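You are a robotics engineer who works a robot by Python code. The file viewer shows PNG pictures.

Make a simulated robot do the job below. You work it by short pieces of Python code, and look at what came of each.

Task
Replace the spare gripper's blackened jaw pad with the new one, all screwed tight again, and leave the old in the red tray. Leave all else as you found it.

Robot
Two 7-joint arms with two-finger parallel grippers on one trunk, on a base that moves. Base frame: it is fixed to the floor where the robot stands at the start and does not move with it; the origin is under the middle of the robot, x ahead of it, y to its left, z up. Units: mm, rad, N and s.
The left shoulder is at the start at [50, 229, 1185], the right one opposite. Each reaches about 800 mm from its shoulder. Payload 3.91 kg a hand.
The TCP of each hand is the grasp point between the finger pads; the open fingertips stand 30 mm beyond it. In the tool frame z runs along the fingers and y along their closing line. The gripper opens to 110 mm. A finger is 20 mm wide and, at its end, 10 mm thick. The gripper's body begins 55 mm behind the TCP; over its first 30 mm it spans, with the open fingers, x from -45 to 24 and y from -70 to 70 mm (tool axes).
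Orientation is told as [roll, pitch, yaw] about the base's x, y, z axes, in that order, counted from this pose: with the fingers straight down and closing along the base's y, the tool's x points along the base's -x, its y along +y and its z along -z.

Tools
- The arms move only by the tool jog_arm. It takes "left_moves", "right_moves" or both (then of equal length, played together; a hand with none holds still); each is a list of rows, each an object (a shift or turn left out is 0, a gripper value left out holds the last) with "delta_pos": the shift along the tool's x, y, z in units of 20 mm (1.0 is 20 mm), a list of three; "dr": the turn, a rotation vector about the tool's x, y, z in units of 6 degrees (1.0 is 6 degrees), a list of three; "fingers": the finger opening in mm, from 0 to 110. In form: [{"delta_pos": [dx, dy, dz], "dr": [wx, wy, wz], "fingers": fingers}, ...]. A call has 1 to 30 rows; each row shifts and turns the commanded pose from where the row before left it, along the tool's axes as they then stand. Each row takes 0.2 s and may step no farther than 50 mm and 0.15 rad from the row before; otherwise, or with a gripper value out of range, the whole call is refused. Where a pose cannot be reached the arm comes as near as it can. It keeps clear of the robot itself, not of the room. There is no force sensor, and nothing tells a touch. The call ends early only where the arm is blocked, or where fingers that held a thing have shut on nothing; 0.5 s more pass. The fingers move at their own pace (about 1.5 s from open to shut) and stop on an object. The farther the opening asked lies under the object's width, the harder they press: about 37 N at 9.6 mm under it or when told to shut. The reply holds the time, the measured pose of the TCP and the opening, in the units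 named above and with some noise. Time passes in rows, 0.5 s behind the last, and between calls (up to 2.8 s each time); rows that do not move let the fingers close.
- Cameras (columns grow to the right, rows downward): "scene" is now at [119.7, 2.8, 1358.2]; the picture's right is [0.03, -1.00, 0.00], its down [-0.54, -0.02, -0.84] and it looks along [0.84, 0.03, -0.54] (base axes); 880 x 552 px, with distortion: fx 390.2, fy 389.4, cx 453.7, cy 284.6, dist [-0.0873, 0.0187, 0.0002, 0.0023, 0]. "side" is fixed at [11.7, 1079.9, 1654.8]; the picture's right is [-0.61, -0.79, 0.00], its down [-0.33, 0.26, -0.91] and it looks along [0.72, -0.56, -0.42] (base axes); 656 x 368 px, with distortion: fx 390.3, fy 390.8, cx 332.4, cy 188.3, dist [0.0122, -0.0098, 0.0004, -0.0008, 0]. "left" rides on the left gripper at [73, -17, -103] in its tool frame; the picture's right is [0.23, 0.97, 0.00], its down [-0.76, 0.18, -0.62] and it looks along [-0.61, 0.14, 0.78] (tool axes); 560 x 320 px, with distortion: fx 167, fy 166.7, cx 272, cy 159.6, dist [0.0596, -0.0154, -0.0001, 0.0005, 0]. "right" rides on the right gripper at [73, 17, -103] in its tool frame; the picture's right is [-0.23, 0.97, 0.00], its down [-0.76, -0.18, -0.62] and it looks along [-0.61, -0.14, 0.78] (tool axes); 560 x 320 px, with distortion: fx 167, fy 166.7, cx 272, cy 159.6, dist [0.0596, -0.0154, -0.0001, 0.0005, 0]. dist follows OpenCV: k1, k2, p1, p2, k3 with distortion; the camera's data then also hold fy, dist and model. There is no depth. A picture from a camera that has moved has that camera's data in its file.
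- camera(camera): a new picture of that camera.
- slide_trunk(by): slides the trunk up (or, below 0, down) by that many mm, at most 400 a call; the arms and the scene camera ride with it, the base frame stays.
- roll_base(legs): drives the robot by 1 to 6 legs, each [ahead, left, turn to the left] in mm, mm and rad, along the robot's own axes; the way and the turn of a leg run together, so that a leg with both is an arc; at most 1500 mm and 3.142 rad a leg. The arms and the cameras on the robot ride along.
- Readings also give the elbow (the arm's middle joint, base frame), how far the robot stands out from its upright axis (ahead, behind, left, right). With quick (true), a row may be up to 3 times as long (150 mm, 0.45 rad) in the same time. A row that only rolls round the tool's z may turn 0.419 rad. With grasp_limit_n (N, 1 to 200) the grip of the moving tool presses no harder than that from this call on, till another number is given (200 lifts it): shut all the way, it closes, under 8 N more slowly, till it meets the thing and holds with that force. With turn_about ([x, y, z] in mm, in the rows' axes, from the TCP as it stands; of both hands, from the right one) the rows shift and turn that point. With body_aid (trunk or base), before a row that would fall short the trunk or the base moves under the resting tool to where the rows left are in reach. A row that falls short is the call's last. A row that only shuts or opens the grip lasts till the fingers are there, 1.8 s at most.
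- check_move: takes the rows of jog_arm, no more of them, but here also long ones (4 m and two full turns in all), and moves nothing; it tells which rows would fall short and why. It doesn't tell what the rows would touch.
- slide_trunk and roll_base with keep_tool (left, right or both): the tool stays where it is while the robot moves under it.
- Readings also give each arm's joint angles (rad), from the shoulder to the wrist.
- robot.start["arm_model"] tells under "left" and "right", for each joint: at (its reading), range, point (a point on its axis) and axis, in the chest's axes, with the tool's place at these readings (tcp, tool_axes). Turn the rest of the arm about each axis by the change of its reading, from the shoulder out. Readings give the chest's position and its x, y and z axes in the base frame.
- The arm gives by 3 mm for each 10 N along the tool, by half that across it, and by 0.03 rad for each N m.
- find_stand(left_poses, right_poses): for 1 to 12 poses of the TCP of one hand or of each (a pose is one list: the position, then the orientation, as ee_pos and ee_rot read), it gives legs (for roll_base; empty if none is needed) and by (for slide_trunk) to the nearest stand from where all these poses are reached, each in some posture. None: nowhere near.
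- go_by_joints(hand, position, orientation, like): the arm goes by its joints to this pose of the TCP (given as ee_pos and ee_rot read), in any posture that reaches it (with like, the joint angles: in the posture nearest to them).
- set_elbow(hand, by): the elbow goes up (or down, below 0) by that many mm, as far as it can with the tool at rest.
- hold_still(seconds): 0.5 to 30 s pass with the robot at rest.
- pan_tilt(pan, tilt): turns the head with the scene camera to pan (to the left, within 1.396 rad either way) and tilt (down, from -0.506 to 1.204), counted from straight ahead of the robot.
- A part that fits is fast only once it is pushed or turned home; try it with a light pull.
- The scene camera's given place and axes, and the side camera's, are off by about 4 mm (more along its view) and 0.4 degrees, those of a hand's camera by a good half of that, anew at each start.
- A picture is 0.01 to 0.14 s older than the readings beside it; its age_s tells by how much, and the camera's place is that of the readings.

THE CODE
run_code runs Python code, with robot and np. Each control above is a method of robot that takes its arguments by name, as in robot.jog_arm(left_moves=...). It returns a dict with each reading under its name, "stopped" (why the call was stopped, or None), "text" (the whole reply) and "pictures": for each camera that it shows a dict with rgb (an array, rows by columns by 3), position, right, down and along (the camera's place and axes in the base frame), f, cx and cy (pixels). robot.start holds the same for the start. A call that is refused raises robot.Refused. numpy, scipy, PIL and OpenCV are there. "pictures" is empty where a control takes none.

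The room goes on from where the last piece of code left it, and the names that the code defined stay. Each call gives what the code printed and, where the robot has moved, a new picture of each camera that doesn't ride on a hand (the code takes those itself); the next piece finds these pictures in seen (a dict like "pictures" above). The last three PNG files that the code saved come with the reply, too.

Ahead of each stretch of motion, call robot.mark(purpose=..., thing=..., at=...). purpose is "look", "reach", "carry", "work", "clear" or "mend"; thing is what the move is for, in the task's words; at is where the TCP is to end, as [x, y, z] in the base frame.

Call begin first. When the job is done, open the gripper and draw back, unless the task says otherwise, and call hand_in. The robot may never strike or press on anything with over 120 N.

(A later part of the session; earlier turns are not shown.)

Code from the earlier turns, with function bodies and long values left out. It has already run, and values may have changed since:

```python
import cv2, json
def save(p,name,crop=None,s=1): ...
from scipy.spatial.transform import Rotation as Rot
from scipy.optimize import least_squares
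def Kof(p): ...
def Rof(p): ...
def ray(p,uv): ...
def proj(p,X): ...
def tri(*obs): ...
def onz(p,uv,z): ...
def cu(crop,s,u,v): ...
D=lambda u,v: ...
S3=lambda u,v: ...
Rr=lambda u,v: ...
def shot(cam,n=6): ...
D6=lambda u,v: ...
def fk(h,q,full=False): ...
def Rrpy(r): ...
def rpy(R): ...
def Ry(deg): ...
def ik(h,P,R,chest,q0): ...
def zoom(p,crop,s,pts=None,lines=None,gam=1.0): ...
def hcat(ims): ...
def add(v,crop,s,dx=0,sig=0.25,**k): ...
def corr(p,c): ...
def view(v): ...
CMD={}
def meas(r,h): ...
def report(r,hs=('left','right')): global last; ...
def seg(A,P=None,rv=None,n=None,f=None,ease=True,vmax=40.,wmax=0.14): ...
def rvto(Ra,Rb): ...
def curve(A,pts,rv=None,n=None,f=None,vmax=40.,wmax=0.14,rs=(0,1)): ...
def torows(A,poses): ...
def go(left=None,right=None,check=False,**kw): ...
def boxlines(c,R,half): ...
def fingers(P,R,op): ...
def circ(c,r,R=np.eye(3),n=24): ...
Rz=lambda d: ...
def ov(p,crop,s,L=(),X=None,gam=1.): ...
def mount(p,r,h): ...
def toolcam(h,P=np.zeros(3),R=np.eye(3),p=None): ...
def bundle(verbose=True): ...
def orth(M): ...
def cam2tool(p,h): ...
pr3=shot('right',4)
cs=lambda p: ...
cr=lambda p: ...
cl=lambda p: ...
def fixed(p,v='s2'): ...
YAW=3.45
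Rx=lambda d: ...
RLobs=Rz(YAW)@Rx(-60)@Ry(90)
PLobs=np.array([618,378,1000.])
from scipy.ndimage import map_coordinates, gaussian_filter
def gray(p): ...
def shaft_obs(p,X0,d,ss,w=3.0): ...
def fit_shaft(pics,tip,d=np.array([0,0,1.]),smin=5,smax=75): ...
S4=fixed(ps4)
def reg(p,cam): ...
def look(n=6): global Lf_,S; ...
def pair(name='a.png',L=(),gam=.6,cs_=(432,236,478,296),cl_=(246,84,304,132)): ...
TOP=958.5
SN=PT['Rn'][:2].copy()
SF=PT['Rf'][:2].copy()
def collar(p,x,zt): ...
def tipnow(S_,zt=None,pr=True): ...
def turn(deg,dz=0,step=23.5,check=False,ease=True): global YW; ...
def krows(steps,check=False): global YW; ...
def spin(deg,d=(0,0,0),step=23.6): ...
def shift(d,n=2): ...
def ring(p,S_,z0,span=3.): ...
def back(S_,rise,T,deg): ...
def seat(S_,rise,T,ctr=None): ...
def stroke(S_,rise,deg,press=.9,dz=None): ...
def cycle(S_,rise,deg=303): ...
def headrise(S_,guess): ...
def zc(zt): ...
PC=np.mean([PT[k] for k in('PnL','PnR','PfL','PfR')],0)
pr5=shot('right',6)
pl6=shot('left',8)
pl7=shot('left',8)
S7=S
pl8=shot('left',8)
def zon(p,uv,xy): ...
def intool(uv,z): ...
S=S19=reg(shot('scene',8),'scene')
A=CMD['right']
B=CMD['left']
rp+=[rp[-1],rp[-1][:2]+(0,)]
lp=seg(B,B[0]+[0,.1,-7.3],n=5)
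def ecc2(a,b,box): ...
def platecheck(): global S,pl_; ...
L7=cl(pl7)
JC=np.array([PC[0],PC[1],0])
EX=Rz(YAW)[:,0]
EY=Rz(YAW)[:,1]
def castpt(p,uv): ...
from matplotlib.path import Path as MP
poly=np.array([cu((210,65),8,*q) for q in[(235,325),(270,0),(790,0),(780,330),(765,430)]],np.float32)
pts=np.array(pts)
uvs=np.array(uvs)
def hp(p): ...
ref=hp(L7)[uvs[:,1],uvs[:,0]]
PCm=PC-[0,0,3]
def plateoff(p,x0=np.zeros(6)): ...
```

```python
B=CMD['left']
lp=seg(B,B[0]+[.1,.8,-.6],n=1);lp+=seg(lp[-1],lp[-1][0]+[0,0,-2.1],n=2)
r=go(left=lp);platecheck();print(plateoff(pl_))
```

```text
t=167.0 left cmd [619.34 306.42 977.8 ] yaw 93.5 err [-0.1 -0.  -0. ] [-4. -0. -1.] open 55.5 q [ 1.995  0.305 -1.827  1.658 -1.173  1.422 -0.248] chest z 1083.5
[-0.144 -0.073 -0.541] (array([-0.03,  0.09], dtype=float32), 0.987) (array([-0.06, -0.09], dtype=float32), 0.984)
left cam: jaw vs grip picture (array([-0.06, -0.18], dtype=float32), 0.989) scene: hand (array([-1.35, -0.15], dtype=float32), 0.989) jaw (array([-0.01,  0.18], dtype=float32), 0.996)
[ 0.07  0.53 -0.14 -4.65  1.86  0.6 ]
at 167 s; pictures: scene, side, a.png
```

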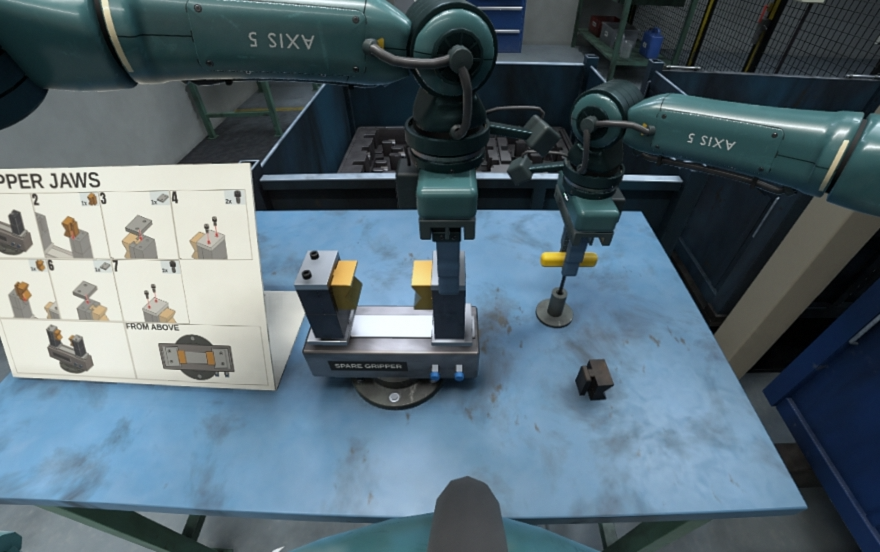

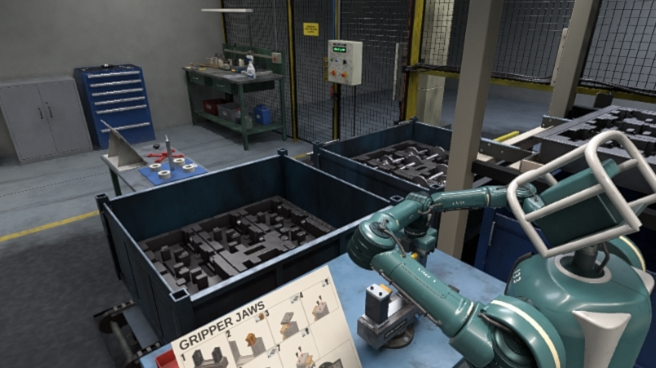

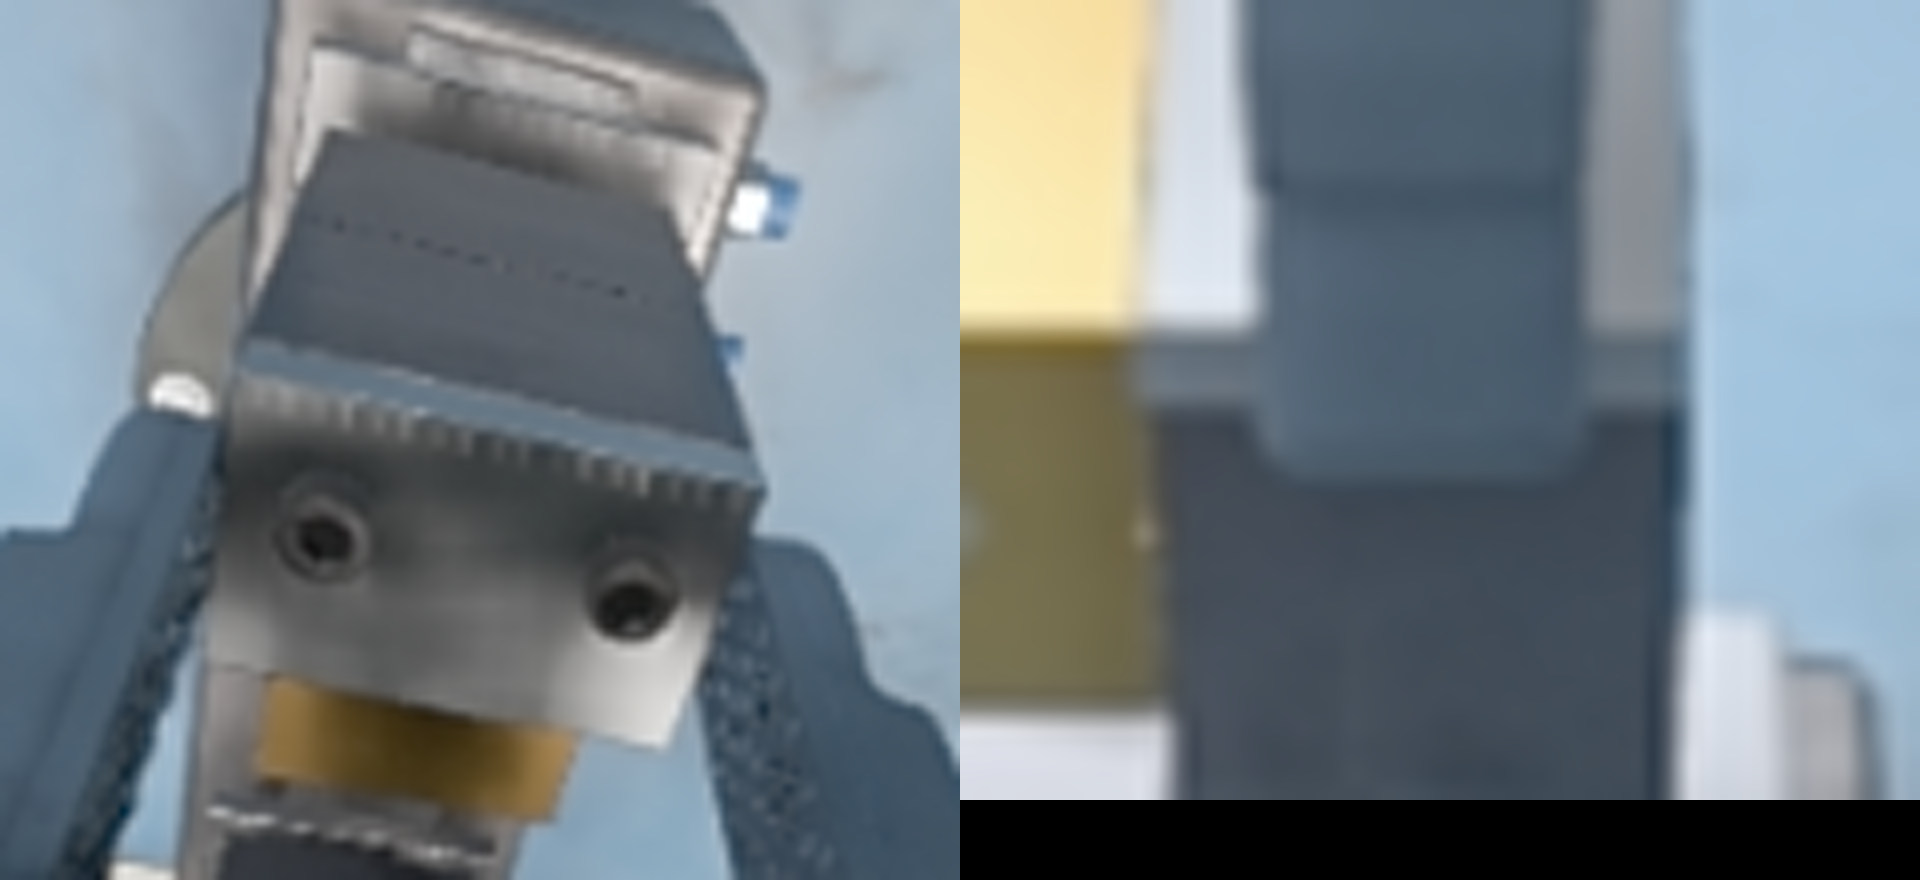

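```python
B=CMD['left']
r=go(left=seg(B,B[0]+[0,-.55,.3],n=1));platecheck();print(plateoff(pl_))
```

```text
t=167.3 left cmd [619.34 305.87 978.1 ] yaw 93.5 err [-0.1  0.5 -0.3] [-4. -0. -1.] open 55.5 q [ 1.997  0.305 -1.827  1.658 -1.175  1.422 -0.248] chest z 1083.5
[-0.116  0.498 -0.833] (array([-0.04,  0.1 ], dtype=float32), 0.986) (array([-0.06, -0.09], dtype=float32), 0.984)
left cam: jaw vs grip picture (array([ 0.02, -0.17], dtype=float32), 0.986) scene: hand (array([-1.38, -0.02], dtype=float32), 0.987) jaw (array([-0.03,  0.2 ], dtype=float32), 0.996)
[ 0.07  0.53 -0.17 -4.18  1.23  0.17]
at 167 s; pictures: scene, side, a.png
```

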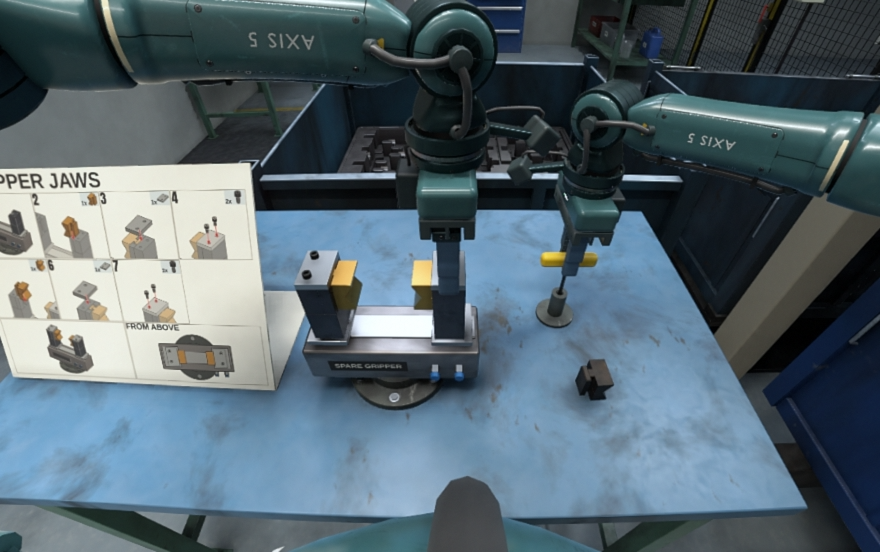

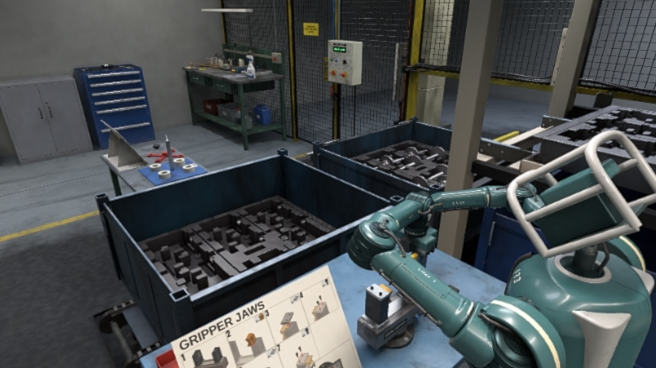

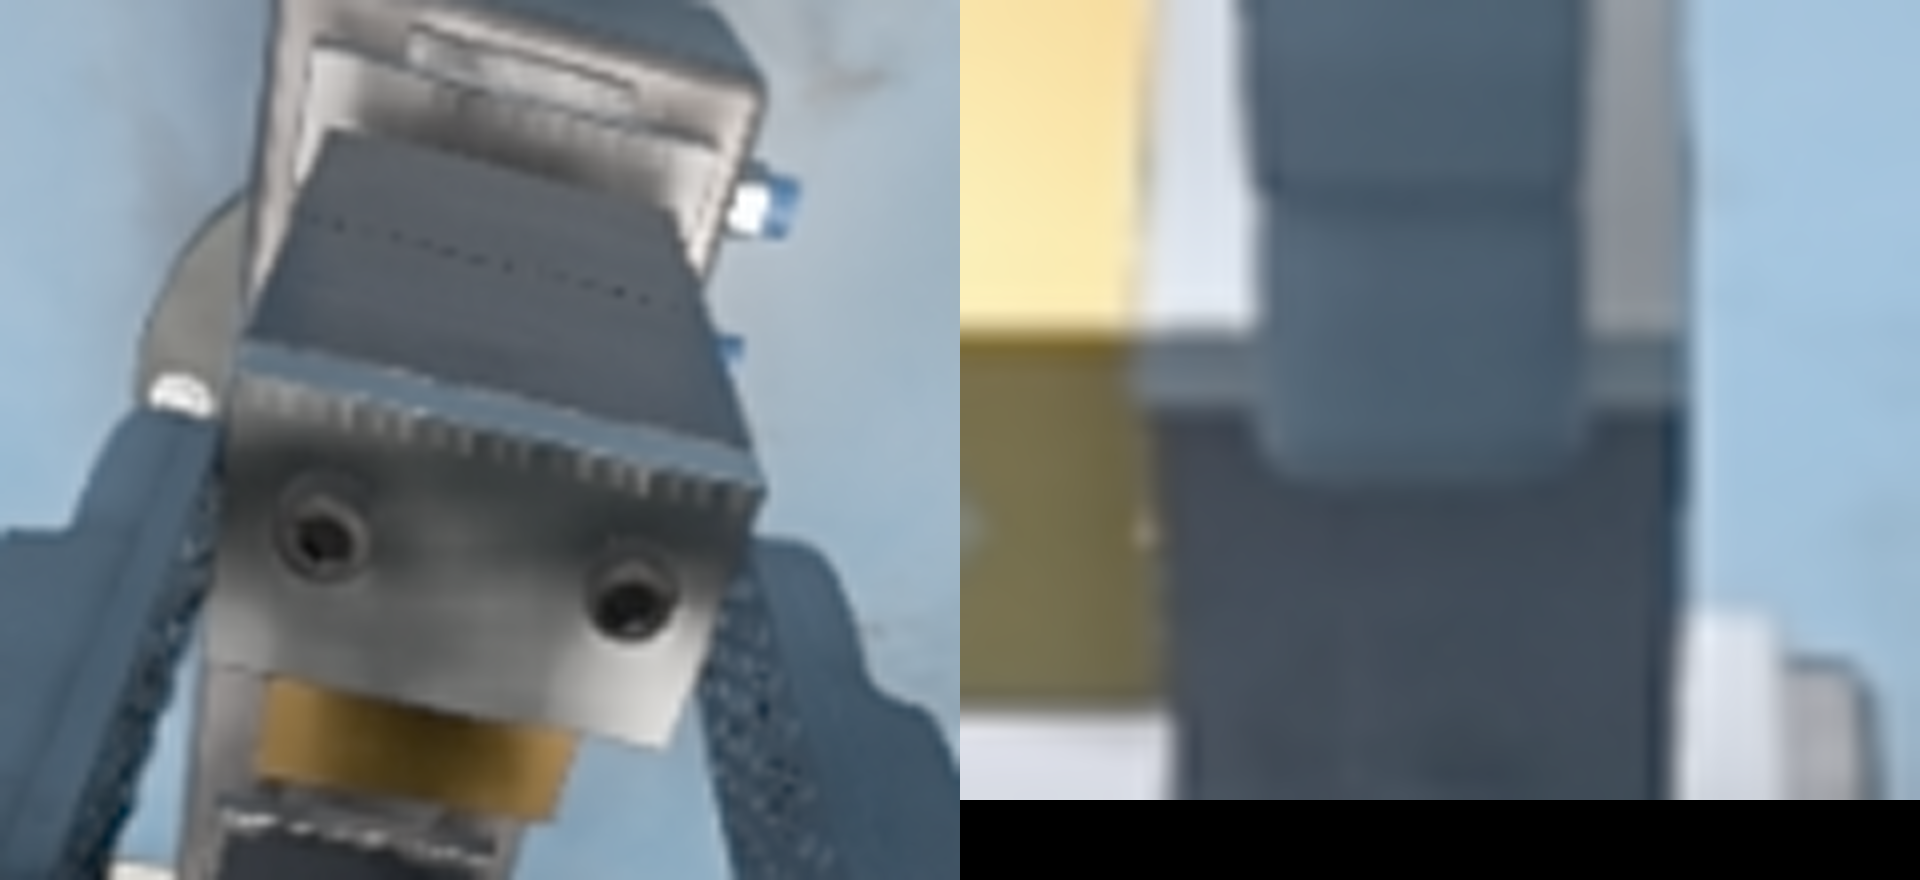

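```python
B=CMD['left']
r=go(left=seg(B,B[0]+[0,-.4,.5],n=1));platecheck();print(plateoff(pl_))
```

```text
t=167.8 left cmd [619.34 305.47 978.6 ] yaw 93.5 err [-0.7 -0.2  0.5] [-2. -0. -1.] open 55.5 q [ 1.997  0.302 -1.827  1.655 -1.173  1.424 -0.248] chest z 1083.5
[ 0.006 -1.118 -1.807] (array([0.03, 0.12], dtype=float32), 0.987) (array([-0.06, -0.09], dtype=float32), 0.984)
left cam: jaw vs grip picture (array([-0.21,  0.35], dtype=float32), 0.975) scene: hand (array([-0.5 , -0.56], dtype=float32), 0.992) jaw (array([0.02, 0.17], dtype=float32), 0.995)
[ 0.2  -0.11  0.54 -5.23  2.17 -0.86]
at 168 s; pictures: scene, side, a.png
```

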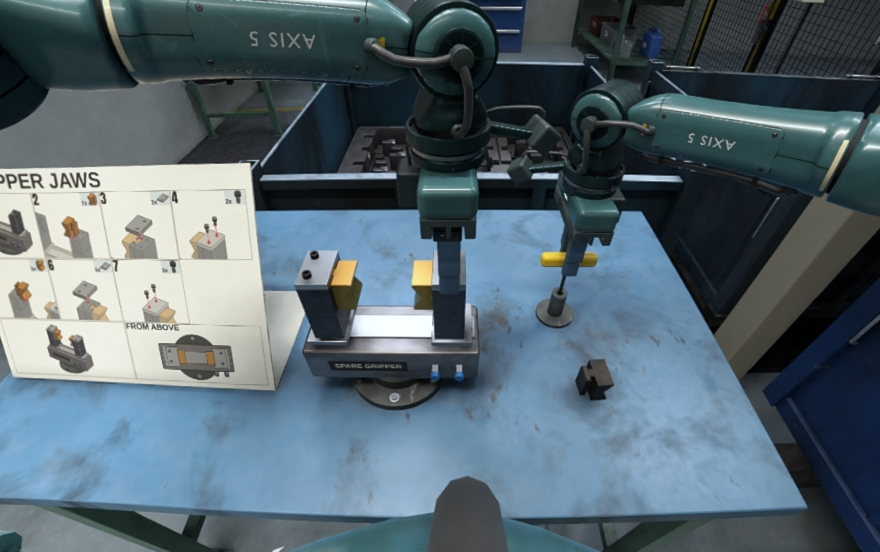

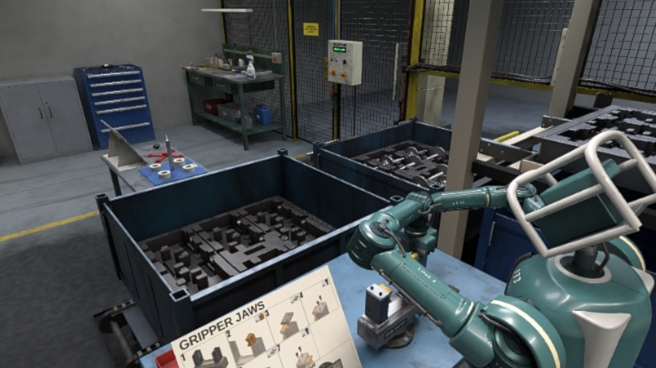

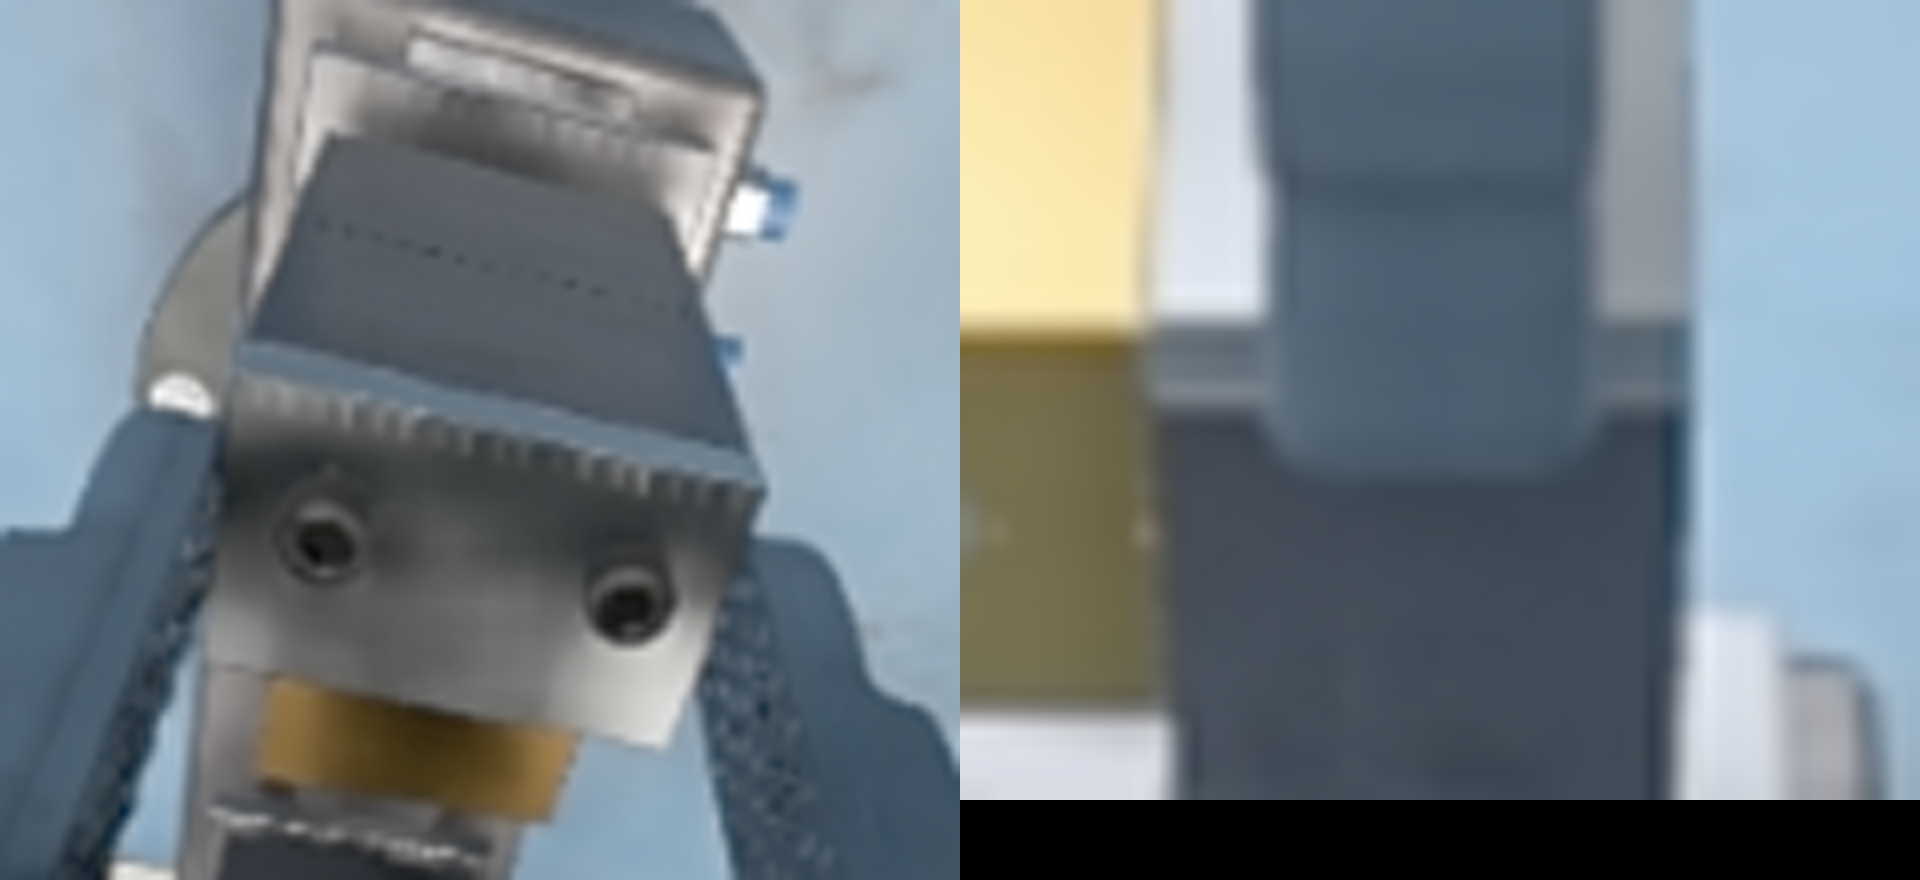

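```python
B=CMD['left']
robot.mark(purpose='clear',thing='cover plate',at=list(PLobs))
r=go(left=[B+(72,)]);platecheck();print(plateoff(pl_))
```

```text
t=168.6 left cmd [619.34 305.47 978.6 ] yaw 93.5 err [-0.7 -0.2  0.6] [-4. -0. -1.] open 71.8 q [ 1.997  0.302 -1.827  1.655 -1.173  1.424 -0.248] chest z 1083.5
[-0.005 -1.232 -1.814] (array([-0.02,  0.12], dtype=float32), 0.986) (array([-0.06, -0.09], dtype=float32), 0.984)
left cam: jaw vs grip picture (array([-0.34,  0.55], dtype=float32), 0.976) scene: hand (array([-0.21, -0.6 ], dtype=float32), 0.97) jaw (array([-0.  ,  0.18], dtype=float32), 0.996)
[ 0.2  -0.3   1.01 -6.42  2.5   0.84]
at 169 s; pictures: scene, side, a.png
```

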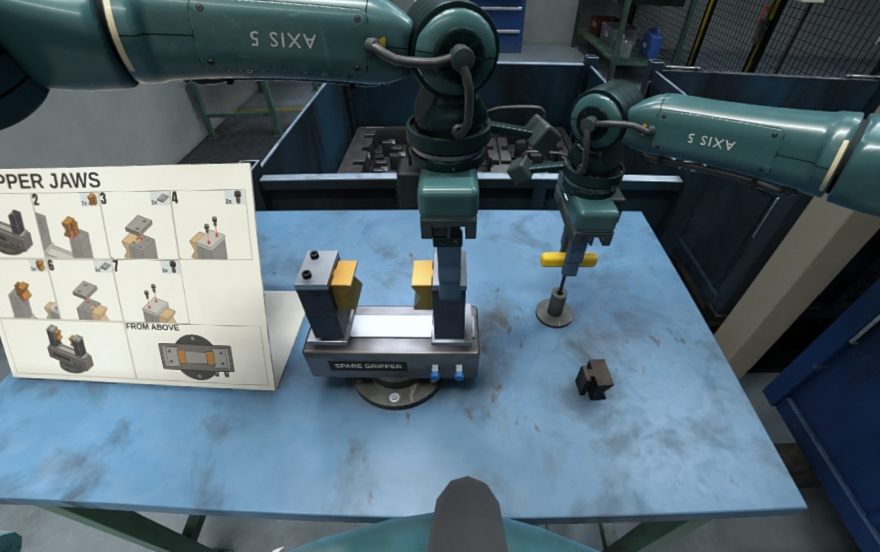

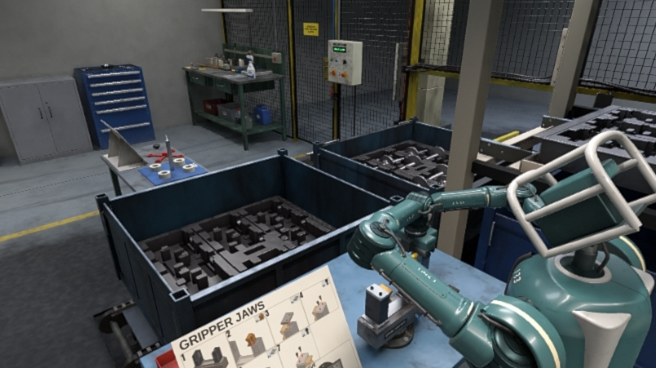

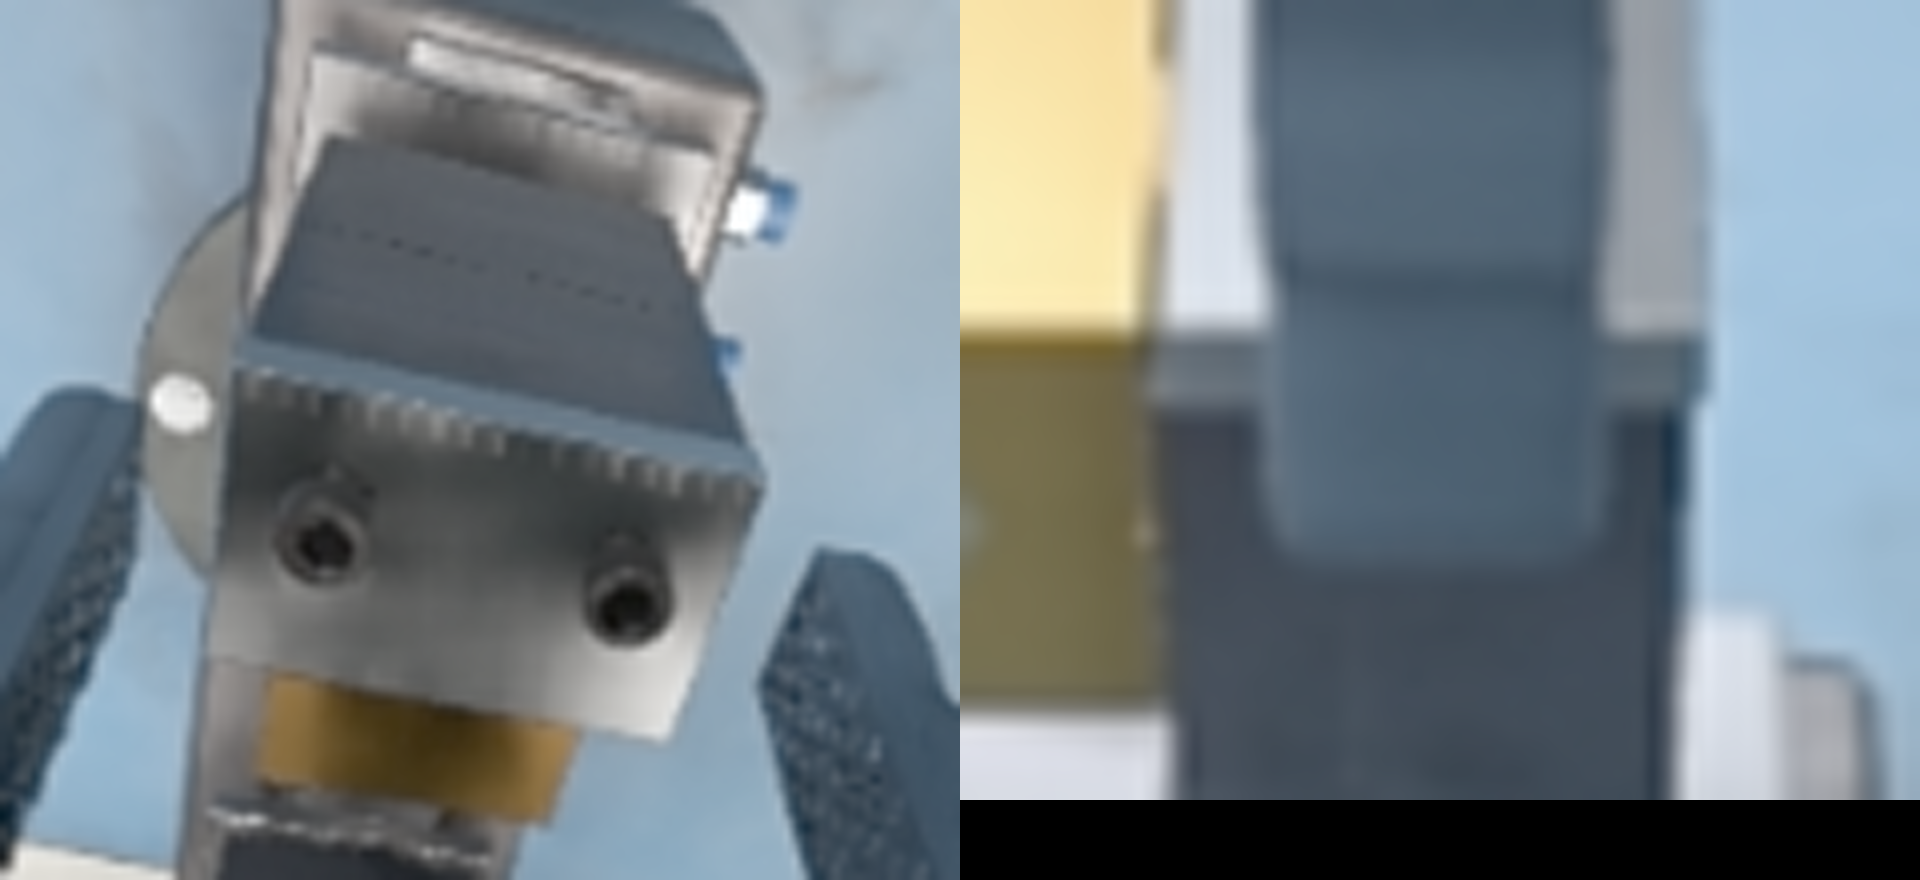

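```python
def edge_u(p,rows,u0,u1):
    g=gray(p)[rows[0]:rows[1]].mean(0);u=np.arange(u0,u1,.02);v=map_coordinates(g,[u],order=3);gr=np.gradient(v,u);k=gr.argmax();m=abs(u-u[k])<1.3;w=np.clip(gr[m],0,None);return (u[m]*w).sum()/w.sum()
def plate_y(p): return -((edge_u(p,(286,290),462,470)-edge_u(p,(293,310),462,470))-(edge_u(S4,(286,290),462,470)-edge_u(S4,(293,310),462,470)))*1.06
print('plate y off',plate_y(S),plate_y(S7))
B=CMD['left']
robot.mark(purpose='mend',thing='cover plate: set flush',at=list(B[0]+[0,.7,-1]))
r=go(left=[B+(0,)]+seg(B,B[0]+[0,.65,0],n=1));platecheck();print(plateoff(pl_),plate_y(S))
```

```text
plate y off -0.9829903447194624 -0.04484413500948222
t=169.8 left cmd [619.34 306.12 978.6 ] yaw 93.5 err [-0.2  0.4  1.1] [-2. -0. -1.] open 55.7 q [ 1.997  0.304 -1.827  1.656 -1.173  1.424 -0.25 ] chest z 1083.5
[-0.861 -0.7   -1.336] (array([-0.06,  0.1 ], dtype=float32), 0.986) (array([-0.06, -0.09], dtype=float32), 0.984)
left cam: jaw vs grip picture (array([-0.16, -0.17], dtype=float32), 0.985) scene: hand (array([-1.14, -0.52], dtype=float32), 0.992) jaw (array([-0.05,  0.18], dtype=float32), 0.996)
[-0.02  0.38  0.48 -4.42  1.66  0.32] -0.09058208669776832
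at 170 s; pictures: scene, side, a.png
```

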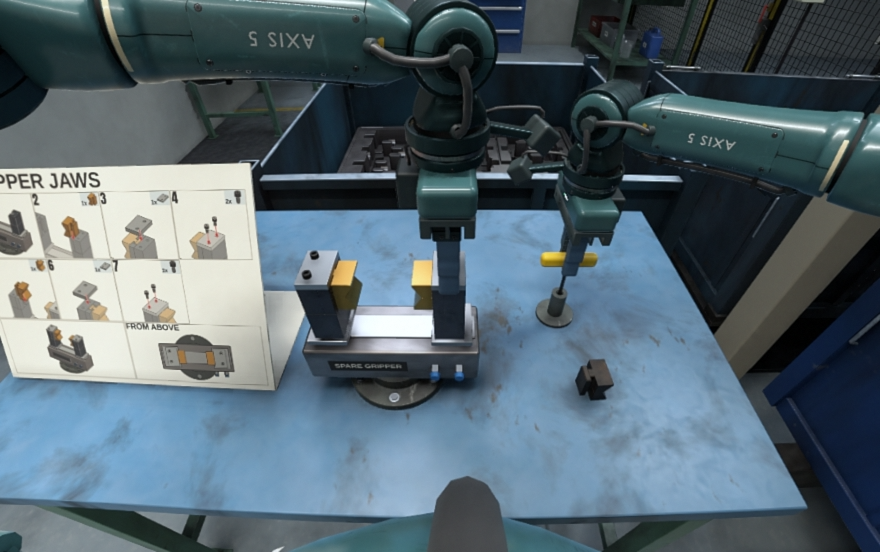

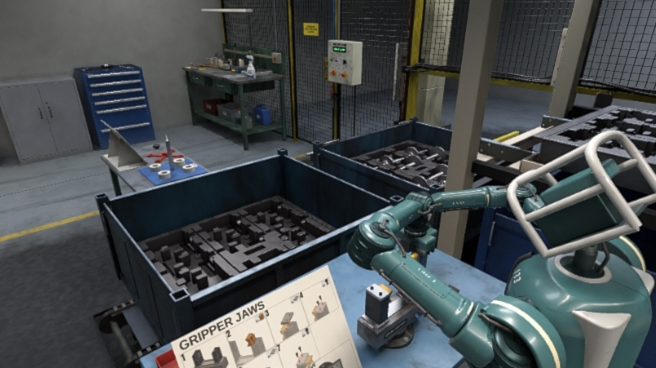

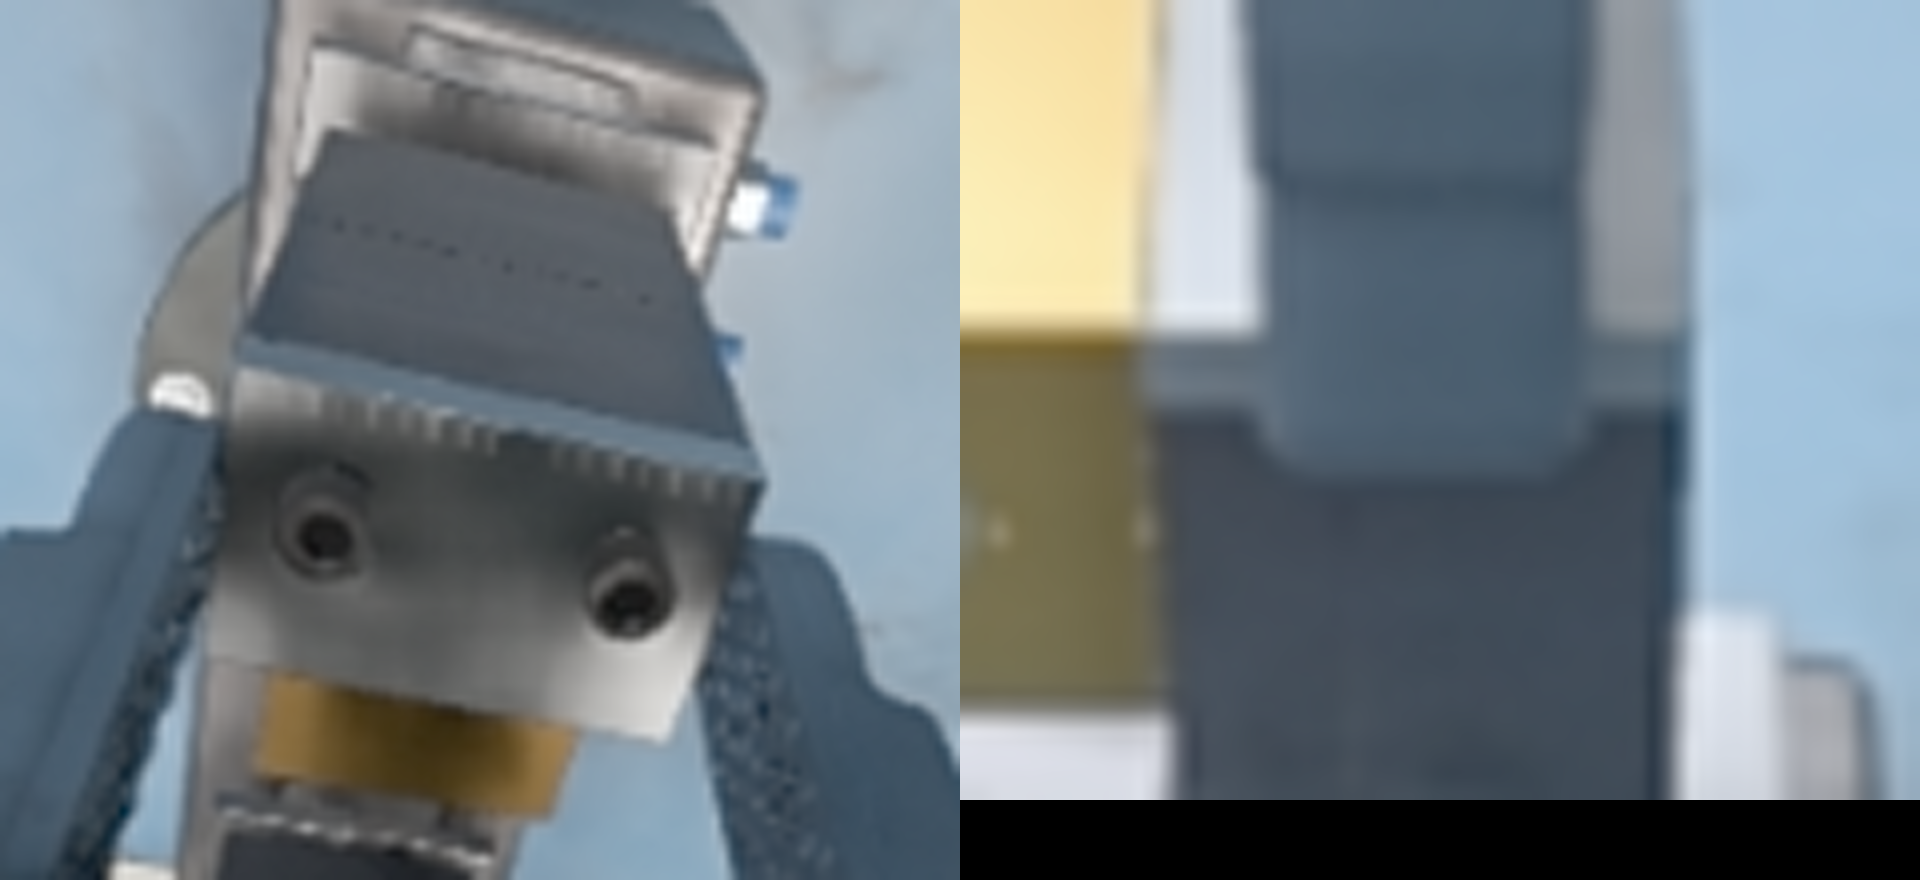

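```python
B=CMD['left']
robot.mark(purpose='clear',thing='cover plate',at=list(PLobs))
lp=seg(B,B[0]+[0,0,-.9],n=1);lp+=[lp[-1][:2]+(72,)]
r=go(left=lp);platecheck();print(plateoff(pl_),plate_y(S))
```

```text
t=170.5 left cmd [619.34 306.12 977.7 ] yaw 93.5 err [-0.2  0.5  2. ] [-2. -0. -1.] open 71.6 q [ 1.997  0.304 -1.827  1.656 -1.173  1.424 -0.25 ] chest z 1083.5
[-0.881 -0.602 -0.433] (array([-0.  ,  0.09], dtype=float32), 0.986) (array([-0.06, -0.09], dtype=float32), 0.984)
left cam: jaw vs grip picture (array([-0.16, -0.3 ], dtype=float32), 0.982) scene: hand (array([-1.34, -0.52], dtype=float32), 0.966) jaw (array([-0.03,  0.18], dtype=float32), 0.996)
[ 0.02  0.48  0.68 -4.61  2.24  0.73] 0.023480630127198768
at 171 s; pictures: scene, side, a.png
```

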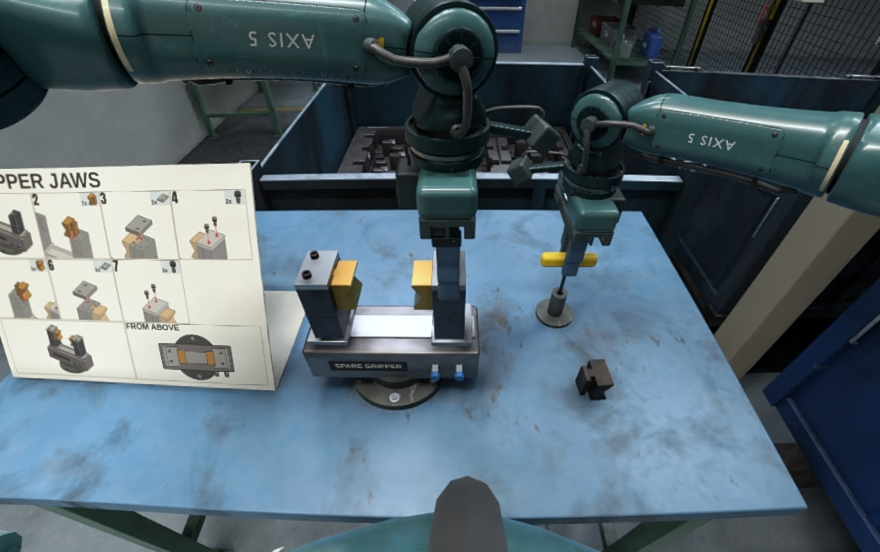

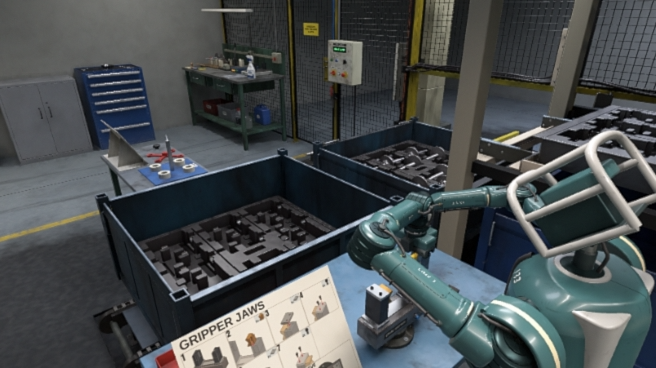

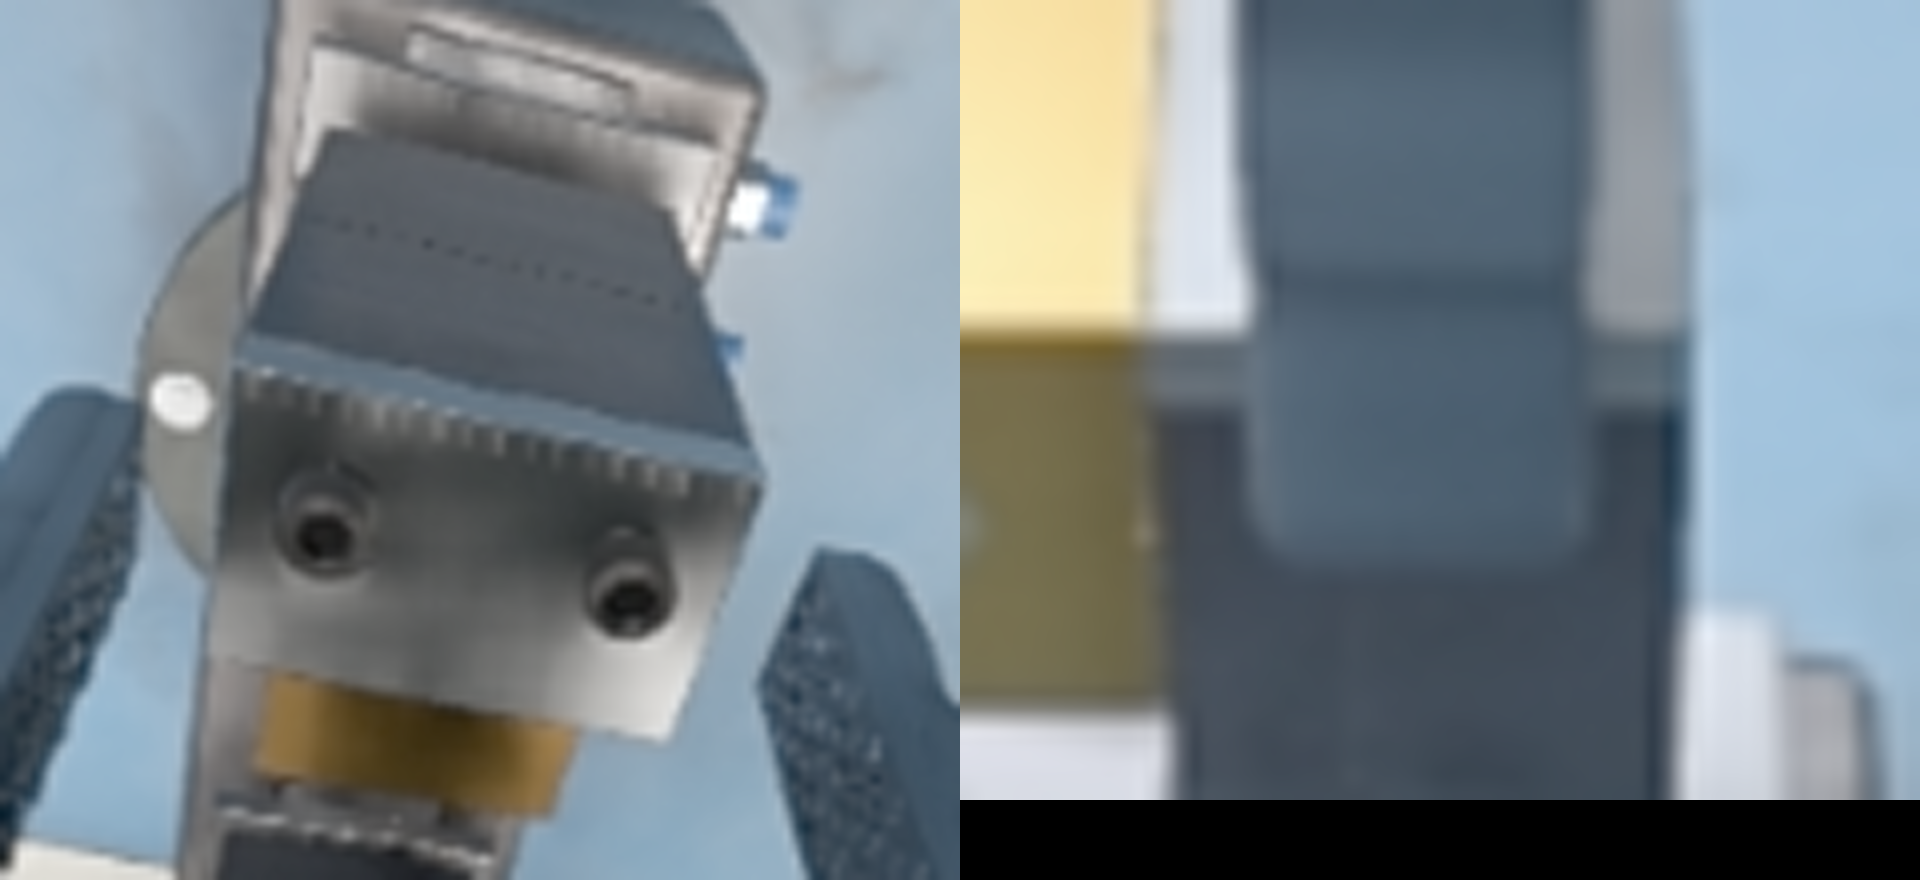

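```python
def hexang(p,S_,z=962.2):
    g=np.log(gray(p)+8);xs=np.arange(-2.5,2.6,.1);best=None
    th=np.linspace(0,2*np.pi,72,endpoint=False)
    def samp(c,r_): uv=proj(p,np.c_[c[0]+r_*np.cos(th),c[1]+r_*np.sin(th),z+0*th]);return map_coordinates(g,[uv[:,1],uv[:,0]],order=3)
    from scipy.optimize import minimize
    c=minimize(lambda c:samp(c,1.2).mean()+samp(c,2.).mean()-2*samp(c,3.9).mean(),S_,method='Nelder-Mead',options=dict(initial_simplex=[S_,S_+[.5,0],S_+[0,.5]])).x
    h=sum((samp(c,r_)*np.exp(6j*th)).mean() for r_ in(2.6,2.9,3.2));return (c-S_).round(1),round(np.degrees(np.angle(h))/6,1),round(abs(h),3)
for p in(pl6,pl7,pl_): print(hexang(cl(p),SN),hexang(cl(p),SF))
A=CMD['right'];B=CMD['left']
lp=seg(B,B[0]+[0,0,18],n=2);lp+=curve(lp[-1],[B[0]+[0,0,38],(618,345,1020),PLobs],rv=rvto(B[1],RLobs),n=9,f=110)
rp=seg(A,A[0]+[0,0,62],n=4)
PH=np.r_[SN-[1.5,1.0],1098.]
rp+=curve(rp[-1],[(728.3,146,1110),(680,210,1130),PH+[0,0,35],PH],rv=[0,0,np.radians(54+86.3)],wmax=.148)
go(left=lp,right=rp,check=True)
robot.mark(purpose='carry',thing='hex key to the near screw',at=list(PH))
r=go(left=lp,right=rp);YW=54.
look(8);pr20=shot('right',6);print(cam2tool(pr20,'right')[0]-CMD['right'][0],Rot.from_matrix(cam2tool(pr20,'right')[1]@CMD['right'][1].T).as_rotvec()*1000)
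T=tipnow(SN);print(plate_y(S));pair(L=[circ(np.r_[SN,TOP+3.8],4.7),circ(np.r_[SF,TOP+3.8],4.7)])
hcat([zoom(p,(240,80,305,190),8) for p in(pr3,pr5,pr20)]).save('b.png')
```

```text
(array([1.8, 0.7]), np.float64(18.9), np.float64(0.068)) (array([ 0.4, -0.3]), np.float64(4.3), np.float64(0.078))
(array([0.4, 1.2]), np.float64(28.2), np.float64(0.097)) (array([-0.3,  0. ]), np.float64(-4.2), np.float64(0.071))
(array([-0.1,  0.2]), np.float64(-24.6), np.float64(0.054)) (array([-0.1, -0.5]), np.float64(-11.1), np.float64(0.057))
22 every row is in reach
t=175.3 left cmd [ 618.  378. 1000.] yaw 93.4 err [-0.2 -2.3 -0.9] [ 4. -2.  1.] open 109.7 q [ 1.527  1.031 -1.485  1.955 -0.841  0.813 -0.883] chest z 1084.1
t=175.3 right cmd [ 602.4   297.79 1098.  ] yaw 54.0 err [ 0.  -0.4  2. ] [ 2. -0.  3.] open 16.3 q [ 2.011  0.175 -1.48   1.44  -1.155  1.78  -2.749] chest z 1084.1
shift (array([-0.02,  0.45], dtype=float32), 0.994) (array([0.01, 0.88], dtype=float32), 0.926)
[ 1.512 -0.458  0.209] [ 1.827 -2.101  1.35 ]
tip-screw [-0.91 -0.6 ] z-TOP [14.4 16. ] tilt [ 2. -6.] tip-cmd [   0.59    0.4  -124.3 ] [(46, 4.91), (47, 4.86)] 0.054
-0.07184233494210161
at 175 s; pictures: scene, side, a.png, b.png
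```

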